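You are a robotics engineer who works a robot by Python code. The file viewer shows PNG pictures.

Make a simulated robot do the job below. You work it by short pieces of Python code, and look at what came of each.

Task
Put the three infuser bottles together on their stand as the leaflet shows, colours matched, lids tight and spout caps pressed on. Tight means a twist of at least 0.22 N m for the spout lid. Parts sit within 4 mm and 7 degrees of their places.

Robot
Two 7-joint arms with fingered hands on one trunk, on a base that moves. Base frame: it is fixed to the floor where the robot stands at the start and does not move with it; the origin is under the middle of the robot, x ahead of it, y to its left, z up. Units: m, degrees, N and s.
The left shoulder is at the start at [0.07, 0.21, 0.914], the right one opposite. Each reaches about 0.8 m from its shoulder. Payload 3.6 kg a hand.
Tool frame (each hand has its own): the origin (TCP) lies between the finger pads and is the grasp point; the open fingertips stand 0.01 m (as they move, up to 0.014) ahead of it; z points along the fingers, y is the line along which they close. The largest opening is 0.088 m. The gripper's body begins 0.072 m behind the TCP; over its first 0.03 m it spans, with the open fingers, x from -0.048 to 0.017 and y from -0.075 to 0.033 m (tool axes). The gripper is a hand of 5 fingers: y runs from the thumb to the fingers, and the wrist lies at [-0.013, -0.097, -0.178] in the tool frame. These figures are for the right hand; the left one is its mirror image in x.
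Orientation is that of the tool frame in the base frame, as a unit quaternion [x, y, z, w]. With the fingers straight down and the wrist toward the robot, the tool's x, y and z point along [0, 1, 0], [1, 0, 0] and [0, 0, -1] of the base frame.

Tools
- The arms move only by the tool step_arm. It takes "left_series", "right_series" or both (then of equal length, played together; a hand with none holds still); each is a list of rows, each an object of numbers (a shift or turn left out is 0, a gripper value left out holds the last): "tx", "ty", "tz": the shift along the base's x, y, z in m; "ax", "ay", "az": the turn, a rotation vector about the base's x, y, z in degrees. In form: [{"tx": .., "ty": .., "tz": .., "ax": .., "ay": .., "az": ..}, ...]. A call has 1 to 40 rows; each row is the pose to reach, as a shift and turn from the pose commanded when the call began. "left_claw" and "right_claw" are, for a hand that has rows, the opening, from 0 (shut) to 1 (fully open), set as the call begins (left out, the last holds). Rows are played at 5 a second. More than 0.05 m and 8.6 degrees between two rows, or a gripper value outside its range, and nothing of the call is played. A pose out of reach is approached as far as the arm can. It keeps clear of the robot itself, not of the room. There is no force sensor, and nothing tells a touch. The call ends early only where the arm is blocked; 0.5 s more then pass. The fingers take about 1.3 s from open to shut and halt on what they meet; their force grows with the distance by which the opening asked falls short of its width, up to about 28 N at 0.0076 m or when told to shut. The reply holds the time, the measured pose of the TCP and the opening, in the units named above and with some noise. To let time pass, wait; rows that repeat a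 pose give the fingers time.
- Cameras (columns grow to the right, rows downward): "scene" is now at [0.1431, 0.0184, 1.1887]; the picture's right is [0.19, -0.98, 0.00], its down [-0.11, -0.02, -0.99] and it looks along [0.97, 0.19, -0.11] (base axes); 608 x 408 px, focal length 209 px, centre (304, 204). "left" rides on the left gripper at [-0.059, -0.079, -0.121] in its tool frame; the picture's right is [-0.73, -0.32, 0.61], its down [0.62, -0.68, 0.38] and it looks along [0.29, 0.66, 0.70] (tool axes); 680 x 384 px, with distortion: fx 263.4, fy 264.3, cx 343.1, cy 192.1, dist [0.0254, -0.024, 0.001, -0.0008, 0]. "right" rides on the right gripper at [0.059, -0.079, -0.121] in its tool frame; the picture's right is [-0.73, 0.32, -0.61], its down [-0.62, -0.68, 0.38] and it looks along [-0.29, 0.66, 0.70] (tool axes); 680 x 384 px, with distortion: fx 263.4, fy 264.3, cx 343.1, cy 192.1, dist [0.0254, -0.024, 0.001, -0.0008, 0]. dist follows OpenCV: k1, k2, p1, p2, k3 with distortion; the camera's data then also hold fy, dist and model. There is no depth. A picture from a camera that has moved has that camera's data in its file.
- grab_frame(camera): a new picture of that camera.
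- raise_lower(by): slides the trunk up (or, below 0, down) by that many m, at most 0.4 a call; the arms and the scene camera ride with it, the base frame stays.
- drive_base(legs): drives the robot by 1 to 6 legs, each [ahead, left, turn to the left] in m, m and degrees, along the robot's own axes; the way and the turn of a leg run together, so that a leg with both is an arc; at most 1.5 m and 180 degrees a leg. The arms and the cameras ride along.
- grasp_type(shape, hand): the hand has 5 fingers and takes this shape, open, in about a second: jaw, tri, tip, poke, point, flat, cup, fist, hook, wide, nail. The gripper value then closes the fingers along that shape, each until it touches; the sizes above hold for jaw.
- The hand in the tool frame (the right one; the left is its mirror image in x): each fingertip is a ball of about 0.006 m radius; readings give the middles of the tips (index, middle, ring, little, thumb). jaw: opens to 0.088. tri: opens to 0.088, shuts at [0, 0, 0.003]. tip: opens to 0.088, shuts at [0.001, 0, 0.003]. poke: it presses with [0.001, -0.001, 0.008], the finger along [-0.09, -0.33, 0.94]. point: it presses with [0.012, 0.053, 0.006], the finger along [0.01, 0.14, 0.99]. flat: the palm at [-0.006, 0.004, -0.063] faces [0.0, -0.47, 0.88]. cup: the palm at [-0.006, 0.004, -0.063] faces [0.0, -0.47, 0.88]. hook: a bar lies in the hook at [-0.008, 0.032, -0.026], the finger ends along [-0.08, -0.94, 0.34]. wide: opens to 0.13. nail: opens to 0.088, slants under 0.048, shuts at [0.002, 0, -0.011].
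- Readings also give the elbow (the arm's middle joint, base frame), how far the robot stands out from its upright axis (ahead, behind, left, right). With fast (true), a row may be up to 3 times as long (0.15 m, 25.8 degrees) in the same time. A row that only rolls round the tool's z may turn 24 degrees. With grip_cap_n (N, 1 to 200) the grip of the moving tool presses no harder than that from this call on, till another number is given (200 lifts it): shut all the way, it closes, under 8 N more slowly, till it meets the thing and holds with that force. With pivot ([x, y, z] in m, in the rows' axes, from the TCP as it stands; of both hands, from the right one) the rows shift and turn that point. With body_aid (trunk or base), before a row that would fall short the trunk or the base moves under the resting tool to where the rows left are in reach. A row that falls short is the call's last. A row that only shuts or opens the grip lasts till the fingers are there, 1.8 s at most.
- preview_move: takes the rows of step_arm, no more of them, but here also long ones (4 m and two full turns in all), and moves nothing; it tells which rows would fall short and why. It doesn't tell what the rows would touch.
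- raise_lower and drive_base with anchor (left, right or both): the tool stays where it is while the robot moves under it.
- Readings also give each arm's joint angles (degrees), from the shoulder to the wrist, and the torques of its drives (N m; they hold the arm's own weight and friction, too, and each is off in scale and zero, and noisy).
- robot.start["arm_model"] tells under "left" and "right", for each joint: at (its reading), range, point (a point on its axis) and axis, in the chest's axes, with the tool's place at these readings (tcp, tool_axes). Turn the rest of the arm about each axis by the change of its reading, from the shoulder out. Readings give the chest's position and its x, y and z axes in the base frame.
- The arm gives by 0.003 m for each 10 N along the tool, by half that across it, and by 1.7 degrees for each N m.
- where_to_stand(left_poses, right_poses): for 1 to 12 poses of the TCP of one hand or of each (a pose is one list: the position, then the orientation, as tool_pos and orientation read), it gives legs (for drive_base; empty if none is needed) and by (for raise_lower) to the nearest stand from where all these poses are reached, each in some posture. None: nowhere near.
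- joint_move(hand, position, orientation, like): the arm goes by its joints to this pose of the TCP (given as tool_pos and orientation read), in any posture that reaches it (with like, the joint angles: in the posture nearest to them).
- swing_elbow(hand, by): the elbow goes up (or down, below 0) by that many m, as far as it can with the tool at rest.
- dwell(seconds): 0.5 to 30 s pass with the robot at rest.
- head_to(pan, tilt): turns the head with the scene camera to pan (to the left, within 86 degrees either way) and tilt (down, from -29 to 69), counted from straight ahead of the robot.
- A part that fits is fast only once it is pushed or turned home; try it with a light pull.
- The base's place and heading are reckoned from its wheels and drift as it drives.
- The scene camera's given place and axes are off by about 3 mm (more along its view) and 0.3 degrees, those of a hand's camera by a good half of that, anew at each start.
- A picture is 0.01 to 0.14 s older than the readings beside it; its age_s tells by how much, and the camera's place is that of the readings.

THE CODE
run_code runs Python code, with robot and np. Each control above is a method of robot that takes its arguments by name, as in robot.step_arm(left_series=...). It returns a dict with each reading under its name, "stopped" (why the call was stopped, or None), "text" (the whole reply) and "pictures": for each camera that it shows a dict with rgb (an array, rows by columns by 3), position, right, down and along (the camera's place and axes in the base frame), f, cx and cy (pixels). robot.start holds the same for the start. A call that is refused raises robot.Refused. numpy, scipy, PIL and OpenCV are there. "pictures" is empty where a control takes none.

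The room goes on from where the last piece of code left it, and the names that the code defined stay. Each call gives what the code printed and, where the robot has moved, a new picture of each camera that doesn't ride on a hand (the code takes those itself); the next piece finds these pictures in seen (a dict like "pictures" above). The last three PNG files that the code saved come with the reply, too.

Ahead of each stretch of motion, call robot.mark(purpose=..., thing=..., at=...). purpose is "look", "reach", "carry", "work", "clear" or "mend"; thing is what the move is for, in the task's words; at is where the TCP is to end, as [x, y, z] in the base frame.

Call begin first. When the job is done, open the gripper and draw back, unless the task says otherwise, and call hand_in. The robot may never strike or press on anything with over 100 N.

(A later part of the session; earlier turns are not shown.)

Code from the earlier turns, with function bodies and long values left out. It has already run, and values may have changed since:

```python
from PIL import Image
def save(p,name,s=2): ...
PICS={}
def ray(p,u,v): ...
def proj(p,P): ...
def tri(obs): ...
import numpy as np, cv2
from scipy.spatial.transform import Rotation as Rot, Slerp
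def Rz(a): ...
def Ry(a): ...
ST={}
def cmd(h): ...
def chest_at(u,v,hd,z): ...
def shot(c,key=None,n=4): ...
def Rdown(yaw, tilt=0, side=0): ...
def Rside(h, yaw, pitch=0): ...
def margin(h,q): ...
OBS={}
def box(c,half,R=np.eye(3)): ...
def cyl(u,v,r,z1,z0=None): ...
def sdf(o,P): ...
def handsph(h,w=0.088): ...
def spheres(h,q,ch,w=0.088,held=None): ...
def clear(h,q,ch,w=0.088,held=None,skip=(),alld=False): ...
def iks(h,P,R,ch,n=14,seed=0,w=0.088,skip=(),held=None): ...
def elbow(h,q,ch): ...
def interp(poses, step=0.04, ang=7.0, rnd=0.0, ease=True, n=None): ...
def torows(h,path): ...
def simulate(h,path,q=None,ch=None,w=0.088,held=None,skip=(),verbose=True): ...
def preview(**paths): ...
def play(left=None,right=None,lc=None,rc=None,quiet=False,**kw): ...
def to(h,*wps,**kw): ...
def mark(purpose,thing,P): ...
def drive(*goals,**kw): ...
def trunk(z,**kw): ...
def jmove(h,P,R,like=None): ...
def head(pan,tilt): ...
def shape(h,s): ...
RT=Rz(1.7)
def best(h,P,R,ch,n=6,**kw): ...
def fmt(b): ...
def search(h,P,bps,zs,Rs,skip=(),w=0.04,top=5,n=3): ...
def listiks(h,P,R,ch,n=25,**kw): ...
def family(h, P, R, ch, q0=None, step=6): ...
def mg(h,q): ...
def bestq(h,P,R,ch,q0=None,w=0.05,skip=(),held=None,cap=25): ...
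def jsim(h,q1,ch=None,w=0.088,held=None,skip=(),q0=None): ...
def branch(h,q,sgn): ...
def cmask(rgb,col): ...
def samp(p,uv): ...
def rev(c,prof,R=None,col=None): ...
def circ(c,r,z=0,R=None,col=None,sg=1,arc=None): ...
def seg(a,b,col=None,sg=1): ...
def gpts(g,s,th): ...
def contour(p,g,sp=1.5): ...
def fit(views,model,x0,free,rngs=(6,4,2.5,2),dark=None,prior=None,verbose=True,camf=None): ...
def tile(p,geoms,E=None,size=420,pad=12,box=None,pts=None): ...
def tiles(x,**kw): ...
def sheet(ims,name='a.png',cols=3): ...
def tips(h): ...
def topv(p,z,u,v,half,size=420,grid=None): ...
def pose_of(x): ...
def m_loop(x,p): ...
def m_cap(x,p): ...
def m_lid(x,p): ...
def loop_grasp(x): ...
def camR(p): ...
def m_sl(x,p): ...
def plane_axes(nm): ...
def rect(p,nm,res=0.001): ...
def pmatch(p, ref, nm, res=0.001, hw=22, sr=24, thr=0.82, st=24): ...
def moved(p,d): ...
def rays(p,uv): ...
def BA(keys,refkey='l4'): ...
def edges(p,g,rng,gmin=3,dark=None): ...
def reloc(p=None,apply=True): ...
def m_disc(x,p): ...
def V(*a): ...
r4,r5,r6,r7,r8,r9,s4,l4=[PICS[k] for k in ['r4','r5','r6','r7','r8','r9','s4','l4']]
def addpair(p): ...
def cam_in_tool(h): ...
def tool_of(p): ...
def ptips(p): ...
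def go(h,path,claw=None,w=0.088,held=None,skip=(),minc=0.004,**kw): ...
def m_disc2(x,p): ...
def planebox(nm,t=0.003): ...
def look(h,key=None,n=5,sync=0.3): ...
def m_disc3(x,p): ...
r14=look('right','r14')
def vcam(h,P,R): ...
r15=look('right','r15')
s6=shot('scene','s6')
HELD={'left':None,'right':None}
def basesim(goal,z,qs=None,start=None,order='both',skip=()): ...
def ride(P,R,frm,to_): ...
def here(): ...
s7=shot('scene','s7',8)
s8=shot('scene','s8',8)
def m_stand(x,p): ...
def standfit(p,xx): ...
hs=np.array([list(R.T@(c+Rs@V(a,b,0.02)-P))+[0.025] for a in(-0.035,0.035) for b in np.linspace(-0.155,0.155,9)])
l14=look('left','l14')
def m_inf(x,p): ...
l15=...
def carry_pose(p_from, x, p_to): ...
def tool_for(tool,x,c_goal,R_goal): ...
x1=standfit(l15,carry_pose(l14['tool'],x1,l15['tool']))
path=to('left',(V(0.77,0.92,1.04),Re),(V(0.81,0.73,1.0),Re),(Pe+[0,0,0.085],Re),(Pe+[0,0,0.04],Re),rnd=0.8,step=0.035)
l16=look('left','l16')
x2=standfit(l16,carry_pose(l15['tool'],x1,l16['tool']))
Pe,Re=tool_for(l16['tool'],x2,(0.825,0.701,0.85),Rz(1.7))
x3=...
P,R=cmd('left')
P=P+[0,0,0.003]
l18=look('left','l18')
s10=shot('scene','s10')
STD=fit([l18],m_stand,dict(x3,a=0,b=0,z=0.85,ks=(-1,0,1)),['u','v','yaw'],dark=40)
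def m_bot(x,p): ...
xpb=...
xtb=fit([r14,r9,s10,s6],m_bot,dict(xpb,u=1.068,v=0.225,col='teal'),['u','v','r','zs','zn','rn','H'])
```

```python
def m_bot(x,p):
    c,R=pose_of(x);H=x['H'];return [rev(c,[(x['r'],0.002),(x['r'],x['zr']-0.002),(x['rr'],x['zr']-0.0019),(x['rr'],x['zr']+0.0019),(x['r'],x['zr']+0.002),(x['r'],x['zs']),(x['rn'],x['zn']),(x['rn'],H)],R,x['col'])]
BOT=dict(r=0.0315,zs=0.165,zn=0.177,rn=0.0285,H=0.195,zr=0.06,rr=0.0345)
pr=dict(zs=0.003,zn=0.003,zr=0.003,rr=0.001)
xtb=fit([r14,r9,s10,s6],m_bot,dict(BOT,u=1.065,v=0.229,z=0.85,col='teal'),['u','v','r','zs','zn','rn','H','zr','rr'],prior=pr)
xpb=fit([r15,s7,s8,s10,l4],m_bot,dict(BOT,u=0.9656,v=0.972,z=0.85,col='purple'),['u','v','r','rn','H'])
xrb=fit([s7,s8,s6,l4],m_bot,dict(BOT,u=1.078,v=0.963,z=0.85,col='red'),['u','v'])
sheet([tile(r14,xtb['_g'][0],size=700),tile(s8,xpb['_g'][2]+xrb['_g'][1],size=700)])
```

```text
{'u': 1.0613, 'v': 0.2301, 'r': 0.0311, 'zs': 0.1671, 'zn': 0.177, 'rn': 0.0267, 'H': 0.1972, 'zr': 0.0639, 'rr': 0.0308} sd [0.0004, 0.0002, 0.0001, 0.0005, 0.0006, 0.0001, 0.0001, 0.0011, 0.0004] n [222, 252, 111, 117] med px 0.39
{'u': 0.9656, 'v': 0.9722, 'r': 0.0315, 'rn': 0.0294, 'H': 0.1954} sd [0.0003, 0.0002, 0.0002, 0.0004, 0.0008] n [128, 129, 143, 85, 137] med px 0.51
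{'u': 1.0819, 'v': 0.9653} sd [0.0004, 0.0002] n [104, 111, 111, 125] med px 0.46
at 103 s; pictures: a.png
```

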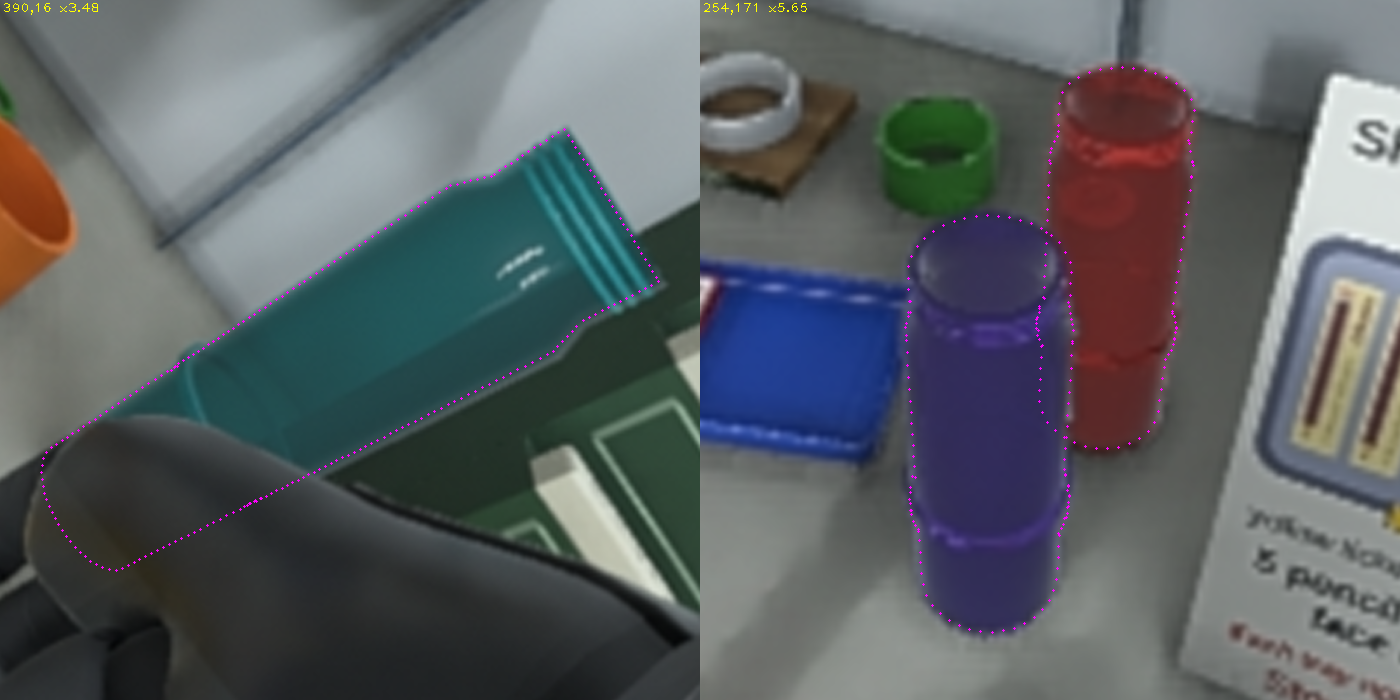

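```python
BOT.update(r=0.0318,zs=0.166,zn=0.177,rn=0.0278,H=0.196,zr=0.067,rr=0.0345)
def sock(k,S=None):
    S=S or STD;c,R=pose_of(S);return c+R[:,1]*k*S['sp']+[0,0,S['t']]
SOCK=dict(red=1,teal=0,purple=-1)
OBS['stand']=box((STD['u'],STD['v'],0.858),(0.055,0.175,0.008),Rz(STD['yaw']))
for c_,k in SOCK.items(): OBS['sock'+c_]=cyl(*sock(k)[:2],0.04,0.891,0.86)
OBS['pbot']=cyl(0.9656,0.972,0.033,1.046,0.85);OBS['rbot']=cyl(1.082,0.965,0.033,1.046,0.85);OBS['tbot']=cyl(1.061,0.23,0.033,1.046,0.85)
OBS['rinf']=cyl(0.8125,1.048,0.027,0.966,0.85)
def table(h,P,yaws,ch,q0,**kw):
    out=[]
    for y in yaws:
        b=bestq(h,np.array(P,float),Rdown(y),ch,q0,cap=40,**kw);out.append((y,None) if b is None else (y,round(b[1]),b[2][0],b[2][1]))
    print(h,np.round(P,3),out)
qn=V(90,40,-110,100,60,-50,60)
for B in ((0.42,0.66,0,1.33),(0.40,0.68,0,1.30)):
    ch=chest_at(*B);print(B)
    table('left',(0.9656,0.972,1.036),(10,-15,-40),ch,qn,skip=('pbot',),w=0.075)
    table('left',(1.082,0.965,1.036),(20,0,-20,-40),ch,qn,skip=('pbot','rbot'),w=0.075)
    table('left',sock(-1)+[0,0,0.23],(-30,-50,-70),ch,qn)
    table('left',sock(1)+[0,0,0.23],(-10,-30,-50),ch,qn)
    table('right',(1.061,0.23,1.036),(-30,-10,10,30),ch,qn,skip=('tbot',),w=0.075)
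    table('right',sock(0)+[0,0,0.23],(30,50,70),ch,qn)
```

```text
(0.42, 0.66, 0, 1.33)
left [0.966 0.972 1.036] [(10, 24, 0.029, 'rbot'), (-15, 23, 0.027, 'rbot'), (-40, 17, 0.021, 'rbot')]
left [1.082 0.965 1.036] [(20, 10, 0.012, 'shelf'), (0, 9, 0.011, 'shelf'), (-20, 1, 0.001, 'shelf'), (-40, 1, -0.001, 'shelf')]
left [0.834 0.587 1.097] [(-30, 26, 0.074, 'CHEST'), (-50, 33, 0.098, 'CHEST'), (-70, 38, 0.107, 'CHEST')]
left [0.822 0.818 1.097] [(-10, 11, 0.126, 'CHEST'), (-30, 14, 0.128, 'CHEST'), (-50, 20, 0.136, 'CHEST')]
right [1.061 0.23  1.036] [(-30, 5, 0.0, 'rates'), (-10, 7, 0.008, 'rates'), (10, 3, -0.002, 'rates'), (30, 1, -0.035, 'rates')]
right [0.828 0.702 1.097] [(30, 25, 0.089, 'CHEST'), (50, 31, 0.108, 'CHEST'), (70, 36, 0.117, 'CHEST')]
(0.4, 0.68, 0, 1.3)
left [0.966 0.972 1.036] [(10, 25, 0.029, 'rbot'), (-15, 23, 0.027, 'rbot'), (-40, 17, 0.021, 'rbot')]
left [1.082 0.965 1.036] [(20, 10, 0.012, 'shelf'), (0, 10, 0.011, 'shelf'), (-20, 2, 0.001, 'shelf'), (-40, 0, -0.001, 'shelf')]
left [0.834 0.587 1.097] [(-30, 28, 0.068, 'CHEST'), (-50, 35, 0.088, 'CHEST'), (-70, 39, 0.097, 'CHEST')]
left [0.822 0.818 1.097] [(-10, 15, 0.141, 'pbot'), (-30, 17, 0.146, 'pbot'), (-50, 23, 0.152, 'CHEST')]
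right [1.061 0.23  1.036] [(-30, 6, 0.0, 'rates'), (-10, 7, 0.008, 'rates'), (10, 5, -0.002, 'rates'), (30, 7, -0.035, 'rates')]
right [0.828 0.702 1.097] [(30, 28, 0.096, 'CHEST'), (50, 32, 0.117, 'CHEST'), (70, 37, 0.122, 'CHEST')]
at 103 s; pictures: none, as the robot has not moved
```

```python
def drawobs(p,names,s=2,box_=None):
    im=cv2.resize(p['rgb'],None,fx=s,fy=s,interpolation=cv2.INTER_CUBIC)
    for n in names:
        o=OBS[n]
        if o[0]=='b':
            import itertools
            C=np.array(list(itertools.product((-1,1),repeat=3)));E=[(a,b) for a in C for b in C if (a!=b).sum()==1 and a.sum()<b.sum()]
            L=[np.linspace(o[1]+o[3]@(a*o[2]),o[1]+o[3]@(b*o[2]),30) for a,b in E]
        else:
            t=np.linspace(0,2*np.pi,30);L=[np.c_[o[1][0]+o[2]*np.cos(t),o[1][1]+o[2]*np.sin(t),t*0+z] for z in o[3:5]]
        for l in L:
            Pc=(l-p['position'])@camR(p);ok=(Pc[:,2]>0.03)&(np.hypot(Pc[:,0],Pc[:,1])<1.8*Pc[:,2])
            if ok.sum()>1: cv2.polylines(im,[(proj(p,l[ok])*s).astype(np.int32)],False,(255,0,255),1)
    if box_ is not None: im=im[box_[1]*s:box_[3]*s,box_[0]*s:box_[2]*s]
    return im
r15=PICS['r15']
Image.fromarray(drawobs(s10,['shelf','rates','digits','board'],5,(340,60,608,290))).save('a.png')
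Image.fromarray(drawobs(r4,['shelf','rates','digits','board'],4,(180,60,480,384))).save('b.png')
Image.fromarray(drawobs(s8,['shelf','tray','board','chalk','box2','pinf','tinf','rlid','gsl'],4,(110,120,400,280))).save('c.png')
```

```text
at 103 s; pictures: a.png, b.png, c.png
```

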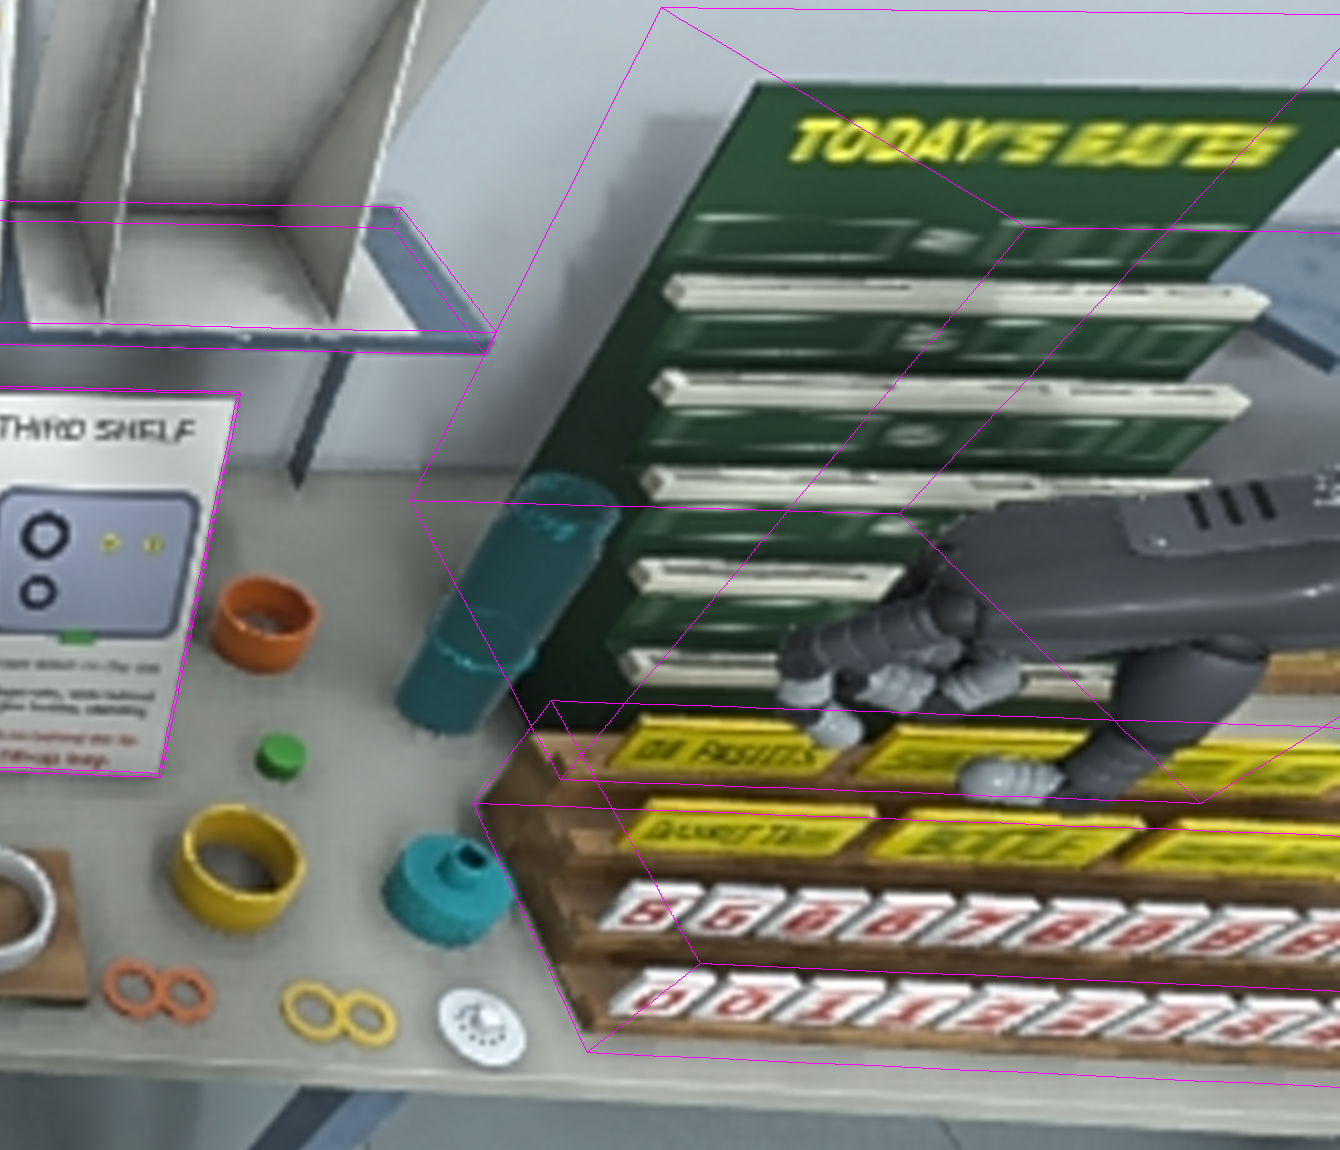

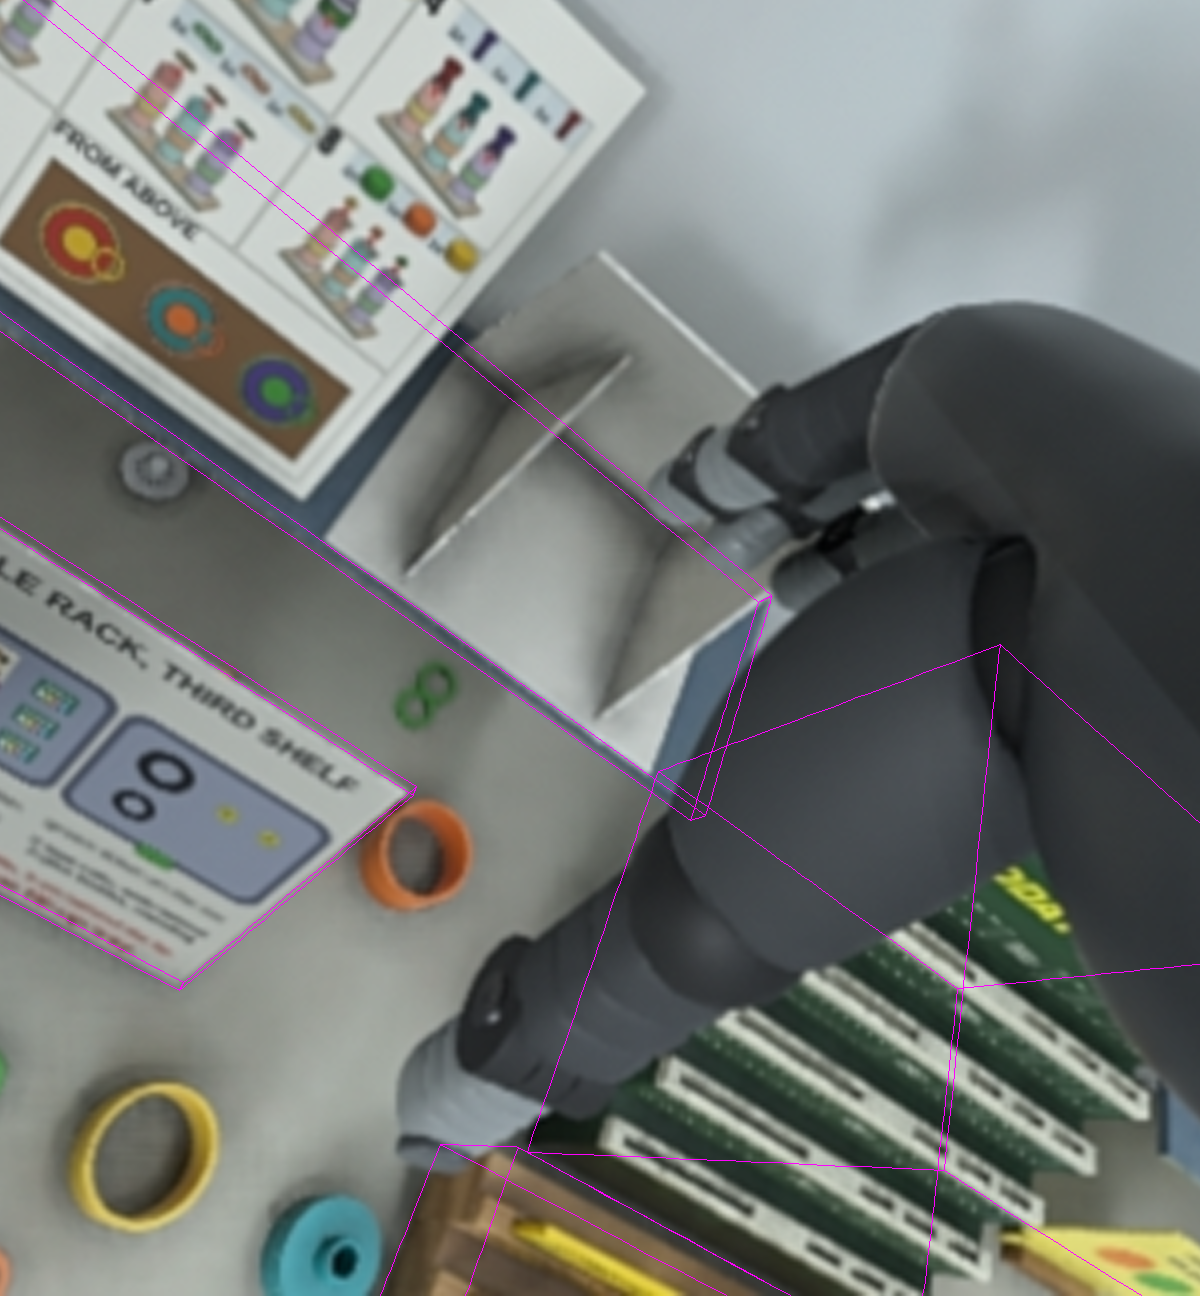

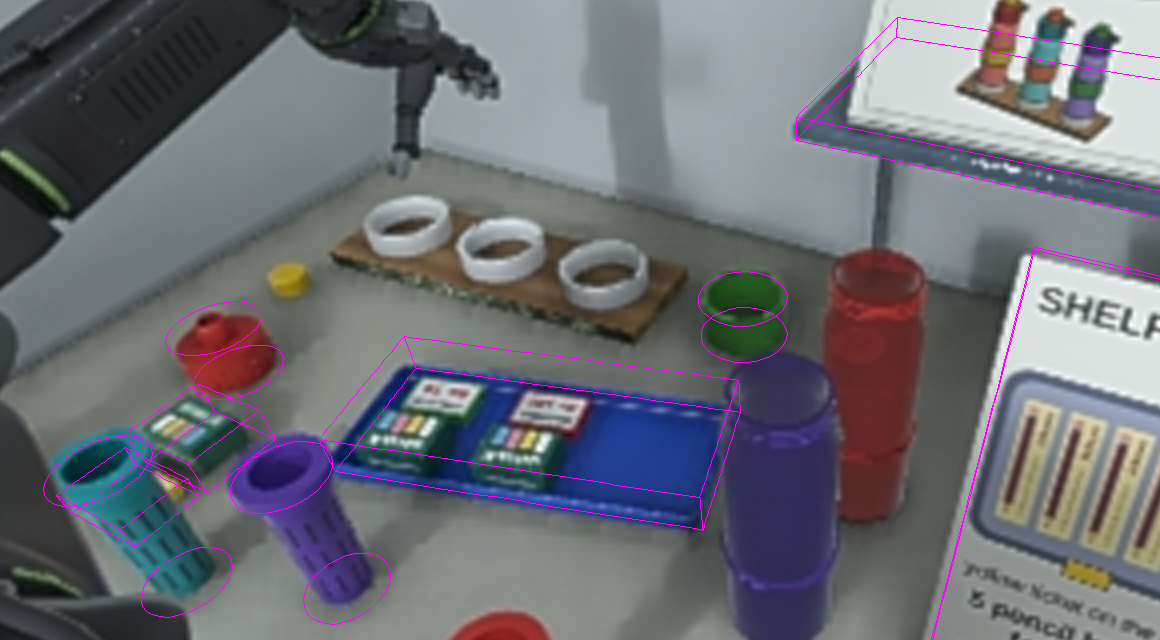

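```python
def onv(p,u,v,vv): o,d=ray(p,u,v);return o+d*(vv-o[1])/d[1]
print([onv(s10,340+a/5,60+b/5,0.168).round(3) for a,b in [(757,83),(680,290),(670,388),(655,483),(645,577),(635,665),(515,710)]])
print(tri([(s10,340+757/5,60+83/5),(PICS['ws2'],1408/3,457/3),(PICS['r5'],1343/2,267/2)]))
print('digits top',onv(s10,340+515/5,60+735/5,0.226),onv(s10,340+585/5,60+1030/5,0.222))
o=OBS['board'];OBS['board']=box(o[1]+[0,0.004,0],o[2]+[0.004,0,0],o[3])
```

```text
[array([1.205, 0.168, 1.244]), array([1.164, 0.168, 1.138]), array([1.121, 0.168, 1.094]), array([1.082, 0.168, 1.049]), array([1.039, 0.168, 1.005]), array([0.999, 0.168, 0.964]), array([1.063, 0.168, 0.85 ])]
(array([1.2042807 , 0.16527764, 1.24303531]), [0.002892282776003815, 0.0028599727473833923, 0.0003716572369023912])
digits top [0.97967321 0.226      0.91042316] [0.79200329 0.222      0.85134012]
at 103 s; pictures: none, as the robot has not moved
```

```python
a=np.radians(46);nrm=V(-np.sin(a),0,np.cos(a))
OBS['rates']=box(V(1.085,-0.055,1.066)-nrm*0.08,(0.16,0.225,0.08),Ry(-46));OBS['rates2']=box((1.24,-0.055,1.05),(0.05,0.225,0.2),RT);OBS['rates3']=box((1.1,-0.055,0.91),(0.11,0.225,0.06),RT)
OBS['digits']=box((0.94,-0.1,0.885),(0.05,0.327,0.045),RT);OBS['digits2']=box((0.845,-0.1,0.875),(0.05,0.325,0.03),RT)
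M2=(0.41,0.67,0)
mark('reach','purple bottle',(0.9656,0.972,1.036))
trunk(1.31)
if basesim(M2,1.31)>0.02: drive(M2)
reloc();shape('left','tri');print(ST['left_fingertips'])
Rg=Rdown(-10)
go('left',to('left',(V(0.945,0.965,1.10),Rg)))
l19=look('left','l19')
x=fit([l19],m_bot,dict(BOT,u=0.9656,v=0.972,z=0.85,col='purple'),['u','v','H','rn','r'],dark=50)
save(l19,'left.png',2)
sheet(tiles(x,size=600))
```

```text
chest z 1.3104
base move: [(0.086, 'left', 'board', 'tip', 1.0), (0.17, 'left', 'boardback', 'tip', 1.0), (0.17, 'left', 'pbot', 'tip', 0.93), (0.285, 'right', 'board', 'fing', 1.0), (0.304, 'right', 'tbot', 'tip', 1.0)]
base [ 0.405  0.668 -0.191]
drift [-0.0004 -0.0001 -0.0119] n 219 med 0.05
[[-0.007, 0.0487, 0.0025], [0.0067, 0.0502, 0.0024], [0.0204, -0.0062, -0.0441], [0.0313, -0.0064, -0.0475], [0.0, -0.0496, 0.0009]]
left n 6 ikerr 0.0000 jmargin (14, 3, 4) clear [(0.045, 'pbot', 'tip', 5), (0.055, 'board', 'tip', 3), (0.067, 'rbot', 'tip', 5), (0.135, 'shelf', 'fing', 5)] q [120.0, 65.0, -133.0, 110.0, 70.0, -41.0, 45.0]
left at [0.9485 0.9676 1.0987] err mm [ 3.5  2.6 -1.3] deg [-0.2  0.1 -0.1] w 0.0791 q [112.0, 67.0, -123.0, 110.0, 70.0, -45.0, 42.0]
{'u': 0.9661, 'v': 0.9739, 'H': 0.1969, 'rn': 0.0285, 'r': 0.0274} sd [0.0003, 0.0002, 0.0005, 0.0002, 0.0003] n [237] med px 0.54
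at 111 s; pictures: scene, left.png, a.png
```

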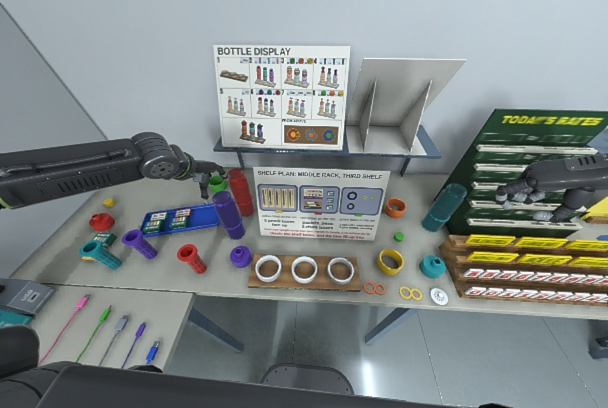

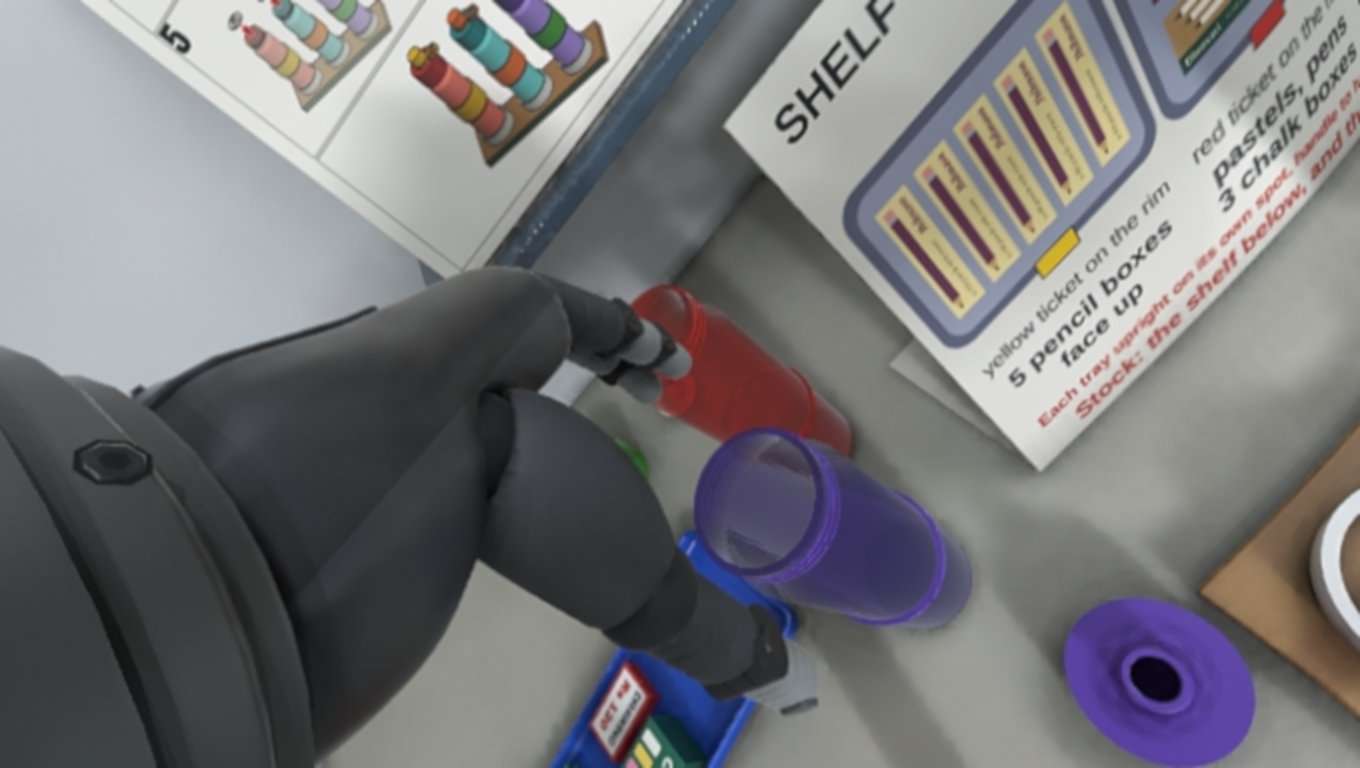

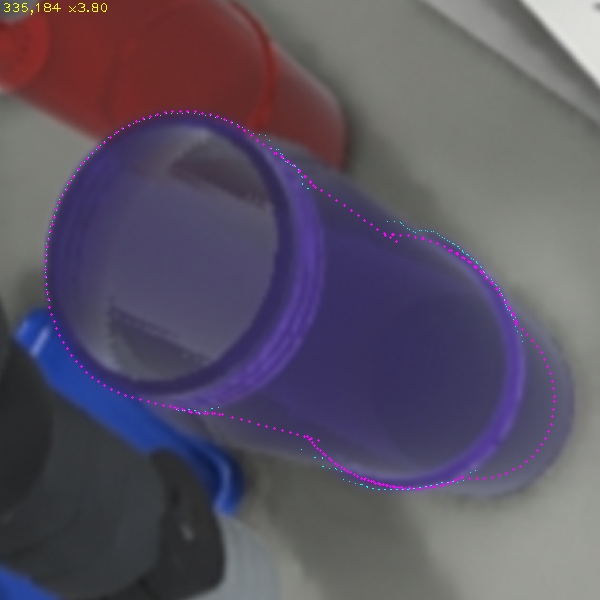

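```python
def m_bot2(x,p):
    c,R=pose_of(x);col=x['col']
    return [circ(c,x['rn'],x['H'],R,col,1,-85),circ(c,x['rr'],x['zr'],R,col,1,85),circ(c,x['r'],0.001,R,None,1,70)]+sides(p,c,R,x['r'],0.075,0.16)+sides(p,c,R,x['r'],0.005,0.045)
def sides(p,c,R,r,z0,z1,col=None):
    d=R.T@(p['position']-c);D=np.hypot(d[0],d[1]);a0=np.arctan2(d[1],d[0]);da=np.arccos(min(r/D,0.99));out=[]
    for sg in(1,-1):
        e=V(np.cos(a0+sg*da),np.sin(a0+sg*da),0)*r;out.append(seg(c+R@(e+[0,0,z0]),c+R@(e+[0,0,z1]),col,-sg))
    return out
x=fit([l19,l4,s8,r15],m_bot2,dict(BOT,u=0.966,v=0.973,z=0.85,col='purple',rn=0.0285),['u','v','H','rn','r','rr','zr'],rngs=(3,2,2))
BOT.update({k:x[k] for k in ['H','rn','r','rr','zr']})
xb=fit([l19],m_bot2,x,['u','v'],rngs=(3,2))
sheet(tiles(x,size=500)[:1]+tiles(x,size=500)[2:])
Pg=V(xb['u'],xb['v'],1.034)
go('left',to('left',(Pg+[0,0,0.035],Rg),(Pg,Rg),step=0.02,rnd=0.4),claw=0.85,skip=('pbot',),w=0.075)
l20=look('left','l20')
```

```text
{'u': 0.9663, 'v': 0.9739, 'H': 0.1977, 'rn': 0.0277, 'r': 0.0332, 'rr': 0.0353, 'zr': 0.0682} sd [0.0003, 0.0001, 0.0006, 0.0003, 0.0002, 0.0003, 0.0011] n [236, 97, 107, 106] med px 0.48
{'u': 0.9663, 'v': 0.974} sd [0.0001, 0.0001] n [236] med px 0.28
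left n 5 ikerr 0.0000 jmargin (22, 3, 4) clear [(0.027, 'rbot', 'fing', 4), (0.069, 'board', 'fing', 3), (0.115, 'shelf', 'fing', 2), (0.116, 'rinf', 'tip', 4)] q [103.0, 62.0, -125.0, 101.0, 63.0, -35.0, 46.0]
left at [0.9666 0.9747 1.0348] err mm [0.2 0.7 0.8] deg [-0.2  0.1 -0.1] w 0.0718 q [102.0, 63.0, -123.0, 102.0, 64.0, -36.0, 45.0]
at 114 s; pictures: scene, a.png
```

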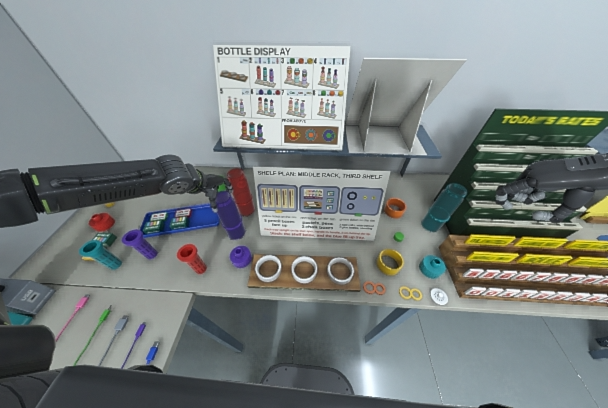

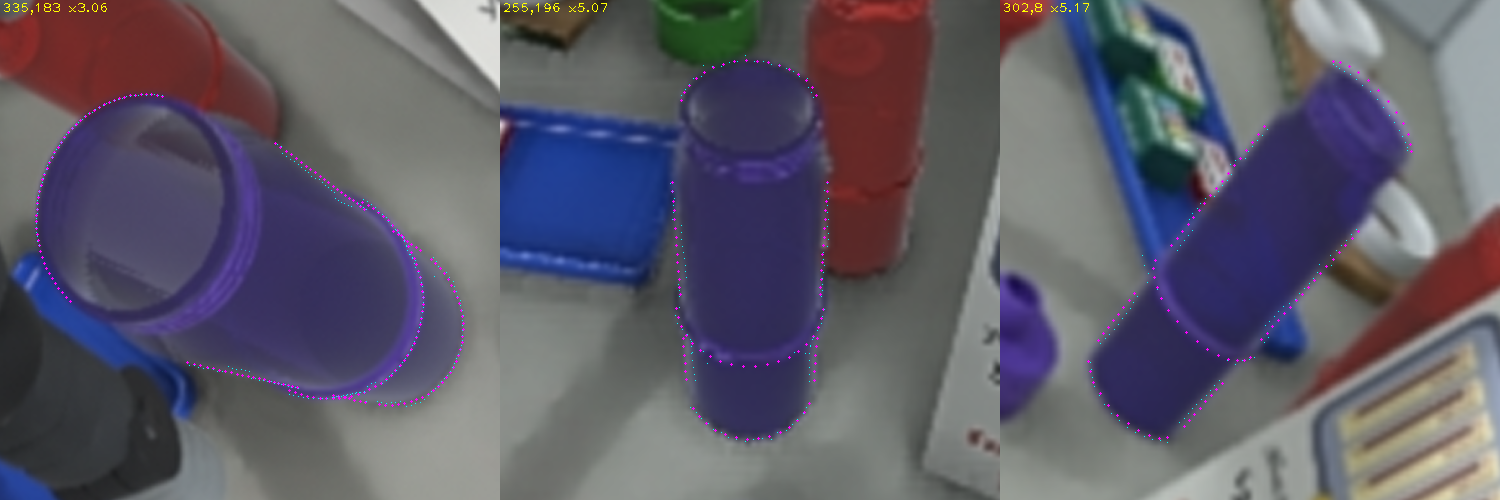

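```python
def heldsph(tool,x,prof):
    c,Rs=pose_of(x);P,R=tool;return np.array([list(R.T@(c+Rs[:,2]*z-P))+[r] for z,r in prof])
BPROF=[(z,0.034) for z in np.linspace(0.025,0.17,7)]
play(left=[cmd('left')],lc=0,grip_cap_n=16);print(ST['left_fingertips'])
l21=look('left','l21',sync=0)
xb=fit([l21],m_bot2,dict(xb,a=0,b=0),['u','v','a','b'],rngs=(4,3,2),dark=45)
del OBS['pbot'];hb=heldsph(l21['tool'],xb,BPROF)
S=sock(-1);Re=Rdown(-45);Pe,Re=tool_for((l21['tool']),xb,S,Rz(-35))
mark('carry','purple bottle',Pe)
P,R=cmd('left')
path=to('left',(P+[-0.003,0,0.075],R),(V(0.86,0.86,1.125),Rdown(-22)),(Pe+[0,0.02,0.065],Re),(Pe+[0,0,0.045],Re),rnd=0.7)
go('left',path,w=0.056,held=hb)
l22=look('left','l22');s11=shot('scene','s11')
xb2=fit([l22,s11],m_bot2,carry_pose(l21['tool'],xb,l22['tool']),['u','v','z','a','b'],rngs=(4,3,2),dark=45)
print(S)
sheet(tiles(xb2,size=600))
```

```text
left at [0.9665 0.9748 1.0349] err mm [-0.1  0.7  1.2] deg [-0.1  0.2 -0.1] w 0.049 q [102.0, 63.0, -123.0, 102.0, 64.0, -36.0, 45.0]
[[-0.0065, 0.0306, 0.0029], [0.0075, 0.0299, 0.0031], [0.0211, -0.0057, -0.0475], [0.03, -0.0057, -0.0526], [0.0, -0.031, 0.0018]]
{'u': 0.9676, 'v': 0.9729, 'a': -0.2336, 'b': -0.0265} sd [0.0001, 0.0002, 0.1145, 0.0714] n [268] med px 0.34
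left n 14 ikerr 0.0000 jmargin (22, 4, 7) clear [(0.012, 'sockpurple', 'held', 13), (0.026, 'plid', 'held', 4), (0.035, 'sockteal', 'held', 10), (0.037, 'stand', 'held', 13)] q [103.0, 17.0, -110.0, 116.0, 58.0, -51.0, 70.0]
left at [0.8376 0.5878 1.0946] err mm [ 3.9 -0.5 -1.1] deg [-0.1 -0.   0. ] w 0.0465 q [102.0, 17.0, -110.0, 116.0, 57.0, -52.0, 70.0]
{'u': 0.8404, 'v': 0.5869, 'z': 0.9097, 'a': 0.4656, 'b': -0.42} sd [0.0001, 0.0002, 0.0003, 0.086, 0.0888] n [245, 74] med px 0.34
[0.8338487  0.58742606 0.86740863]
at 120 s; pictures: scene, a.png
```

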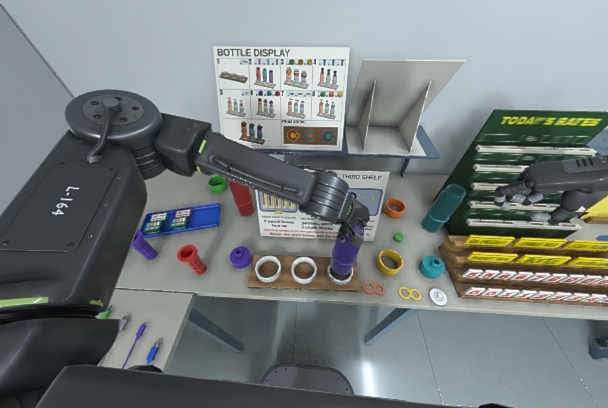

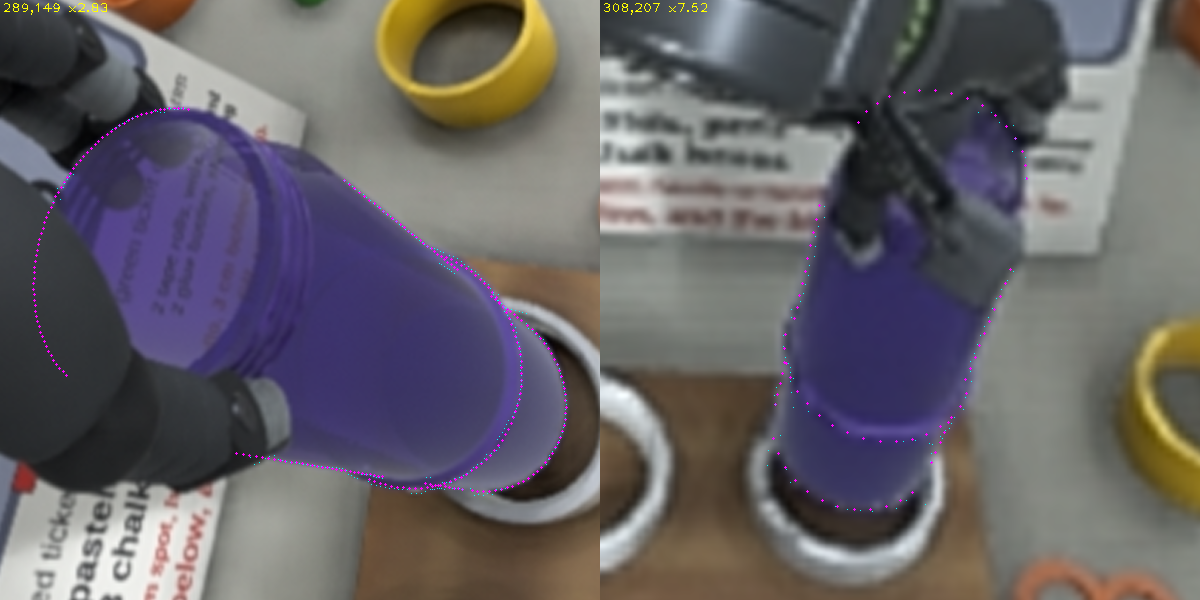

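```python
def relmove(h,tool,x,c_goal,level=True,gain=1.0):
    # commanded pose that takes object x (seen at measured tool pose) to c_goal
    c,Rs=pose_of(x);M=Rot.align_vectors([[0,0,1]],[Rs[:,2]])[0].as_matrix() if level else np.eye(3)
    Pt=np.array(c_goal,float)+M@(tool[0]-c);P,R=cmd(h)
    return P+(Pt-tool[0]),M@R
def m_sock(x,p):
    c,R=pose_of(x);return [circ(c,0.0399,0.0235,R,'white',1,None)]
xs_=fit([l22],m_stand,dict(STD,board=0,ks=(-1,0)),['u','v'],rngs=(3,2));S=sock(-1,xs_);print(S)
Pn,Rn=relmove('left',l22['tool'],xb2,S+[0,0,0.028])
play(left=to('left',(Pn,Rn),step=0.008))
l23=look('left','l23',sync=0);s12=shot('scene')
xb3=fit([l23,s12],m_bot2,carry_pose(l22['tool'],xb2,l23['tool']),['u','v','z','a','b'],rngs=(3,2),dark=45)
xs_=fit([l23],m_stand,dict(STD,board=0,ks=(-1,0)),['u','v'],rngs=(3,2));print(sock(-1,xs_))
sheet([tile(l23,xb3['_g'][0]+xs_['_g'][0],size=600,box=(400,230,520,350)),tile(s12,xb3['_g'][1],size=600,box=(315,240,365,290))])
```

```text
{'u': 0.8285, 'v': 0.702} sd [0.0001, 0.0001] n [158] med px 0.17
[0.83428478 0.58698234 0.86740863]
left at [0.8311 0.5881 1.0797] err mm [ 0.9 -1.3 -1.1] deg [-0.   0.   0.1] w 0.0465 q [100.0, 17.0, -110.0, 117.0, 54.0, -52.0, 72.0]
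{'u': 0.8327, 'v': 0.5895, 'z': 0.8951, 'a': 0.1059, 'b': -0.3074} sd [0.0001, 0.0001, 0.0003, 0.0683, 0.0919] n [258, 73] med px 0.36
{'u': 0.8277, 'v': 0.7035} sd [0.0001, 0.0001] n [157] med px 0.14
[0.83339939 0.58847444 0.86740863]
at 121 s; pictures: scene, a.png
```

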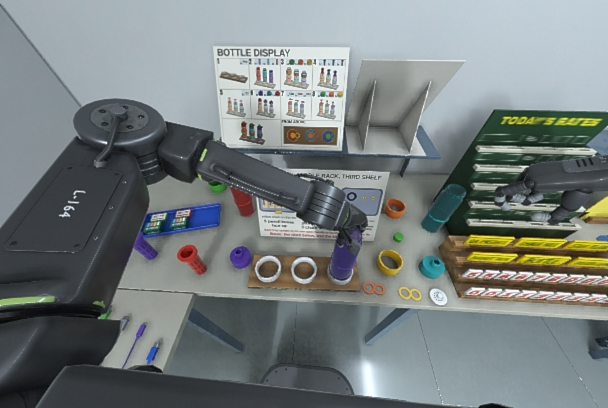

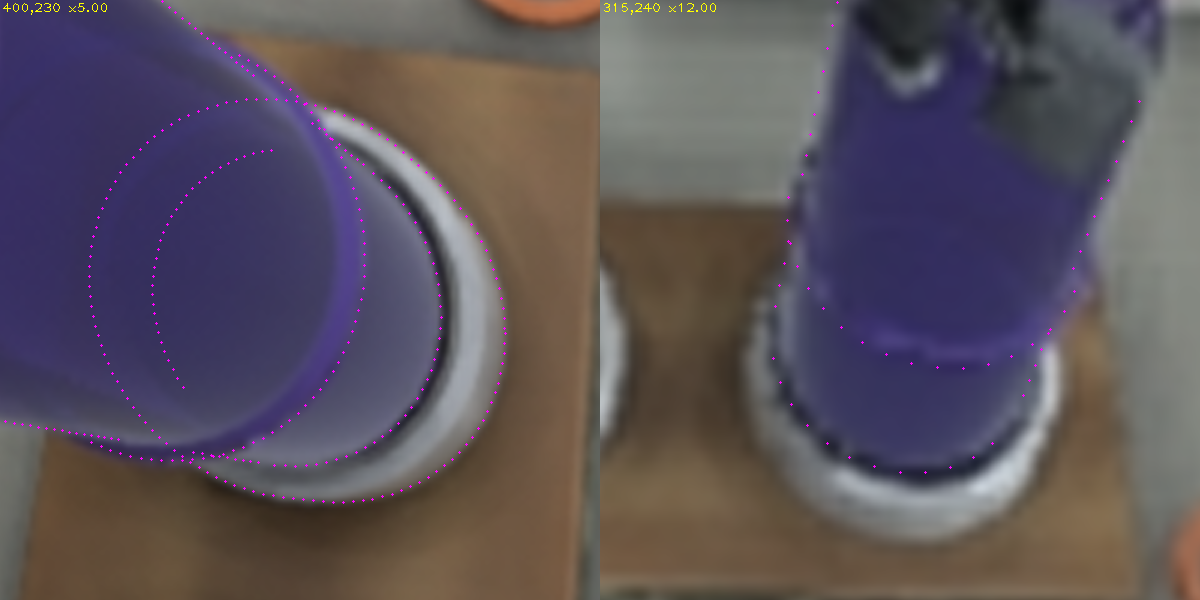

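```python
S=sock(-1,xs_);Pn,Rn=relmove('left',l23['tool'],xb3,S,level=False)
play(left=to('left',(Pn+[0,0,0.003],Rn),step=0.007));print(ST['left_joint torques'])
play(left=[(Pn-[0,0,0.001],Rn),(Pn-[0,0,0.004],Rn)]);print(ST['left_joint torques'])
l24=look('left','l24',sync=0);s12=shot('scene')
def m_bot3(x,p):
    c,R=pose_of(x);col=x['col']
    return [circ(c,x['rn'],x['H'],R,col,1,-85),circ(c,x['rr'],x['zr'],R,col,1,85)]+sides(p,c,R,x['r'],0.075,0.16)
xb4=fit([l24,s12],m_bot3,carry_pose(l23['tool'],xb3,l24['tool']),['u','v','z','a','b'],rngs=(4,3,2),dark=45)
sheet(tiles(xb4,size=500))
```

```text
left at [0.8311 0.5894 1.0565] err mm [0.2 1.  0.4] deg [-0.   0.   0.1] w 0.0459 q [98.0, 16.0, -112.0, 116.0, 50.0, -51.0, 74.0]
[9.17, 0.44, 5.72, -0.12, -0.26, 0.14, 0.04]
left at [0.8321 0.589  1.0512] err mm [1.2 0.6 2.1] deg [-0.1 -0.1  0.1] w 0.046 q [97.0, 16.0, -113.0, 115.0, 49.0, -51.0, 74.0]
[7.94, 0.22, 3.68, -0.25, 0.02, 0.03, -0.07]
{'u': 0.8331, 'v': 0.5885, 'z': 0.8676, 'a': -0.0091, 'b': -0.167} sd [0.0003, 0.0003, 0.0004, 0.1521, 0.2168] n [186, 44] med px 0.35
at 123 s; pictures: scene, a.png
```

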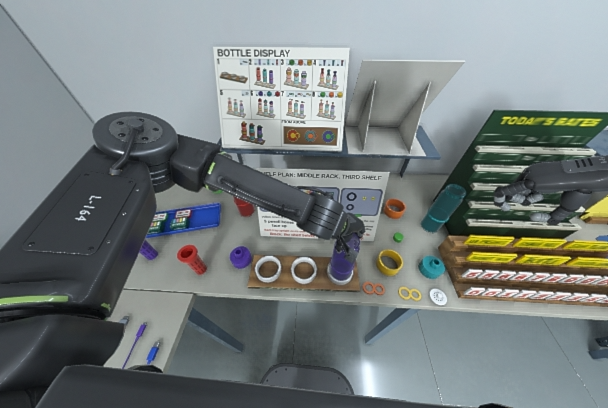

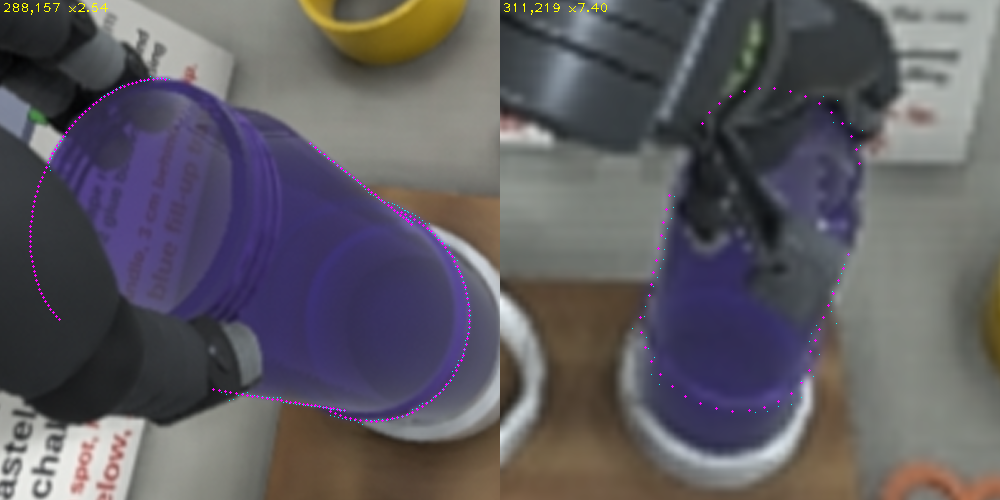

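```python
Ps=l24['tool'][0].copy();P,R=cmd('left')
play(left=[(P-[0,0,0.003],R)]);print(ST['left_joint torques'])
play(left=[(V(P[0],P[1],Ps[2]),R),(V(P[0],P[1],Ps[2]+0.004),R)]);print(ST['left_joint torques'])
l25=look('left','l25',sync=0)
xb5=fit([l25],m_bot3,xb4,['u','v','z'],rngs=(5,3,2),dark=45)
```

```text
left at [0.8322 0.5892 1.0507] err mm [1.3 0.7 4.6] deg [-0.1 -0.1  0.1] w 0.046 q [97.0, 16.0, -113.0, 115.0, 49.0, -51.0, 74.0]
[6.47, -0.24, 2.18, 0.08, 0.29, -0.21, -0.16]
left at [0.8319 0.5896 1.0567] err mm [1.  1.2 1.6] deg [-0.  0.  0.] w 0.046 q [97.0, 16.0, -112.0, 116.0, 50.0, -51.0, 73.0]
[9.47, 0.43, 5.7, -0.71, -0.29, 0.28, -0.01]
{'u': 0.8337, 'v': 0.5876, 'z': 0.8714} sd [0.0002, 0.0001, 0.0003] n [182] med px 0.47
at 124 s; pictures: scene
```

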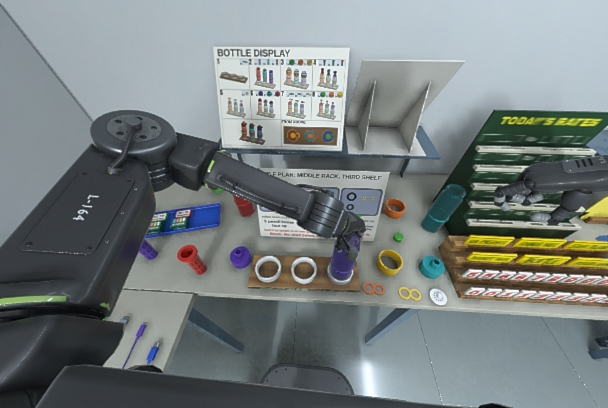

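```python
P,R=cmd('left');Pd=V(P[0],P[1],Ps[2]-0.001)
play(left=[(Pd,R)],quiet=True);play(left=[(Pd,R)],lc=0.8)
OBS['pbot']=cyl(*S[:2],0.033,1.064,0.86)
mark('reach','red bottle',(1.082,0.965,1.034))
Rg=Rdown(10,8)
path=to('left',(Pd+[0,0,0.05],R),(V(0.90,0.84,1.11),Rdown(-15)),(V(1.035,0.955,1.08),Rg),rnd=0.7)
go('left',path,w=0.07,skip=('pbot',))
l26=look('left','l26')
xr=fit([l26],m_bot2,dict(BOT,u=1.082,v=0.965,z=0.85,col='red'),['u','v'],rngs=(5,3,2),dark=40)
Image.fromarray(drawobs(l26,['shelf'],2)).save('left.png')
```

```text
left at [0.8323 0.5886 1.0511] err mm [1.4 0.2 1. ] deg [-0.  0.  0.] w 0.0704 q [97.0, 16.0, -112.0, 115.0, 49.0, -51.0, 73.0]
left n 14 ikerr 0.0000 jmargin (27, 6, 4) clear [(0.023, 'board', 'fing', 11), (0.03, 'rbot', 'tip', 13), (0.058, 'shelf', 'fing', 13), (0.071, 'leaflet', 'fing', 13)] q [101.0, 52.0, -119.0, 95.0, 48.0, -48.0, 77.0]
left at [1.035  0.9567 1.0805] err mm [0.  1.7 0.5] deg [0.2 0.3 0.2] w 0.0704 q [103.0, 52.0, -119.0, 97.0, 49.0, -49.0, 77.0]
{'u': 1.0822, 'v': 0.9653} sd [0.0001, 0.0001] n [271] med px 0.29
at 130 s; pictures: scene, left.png
```

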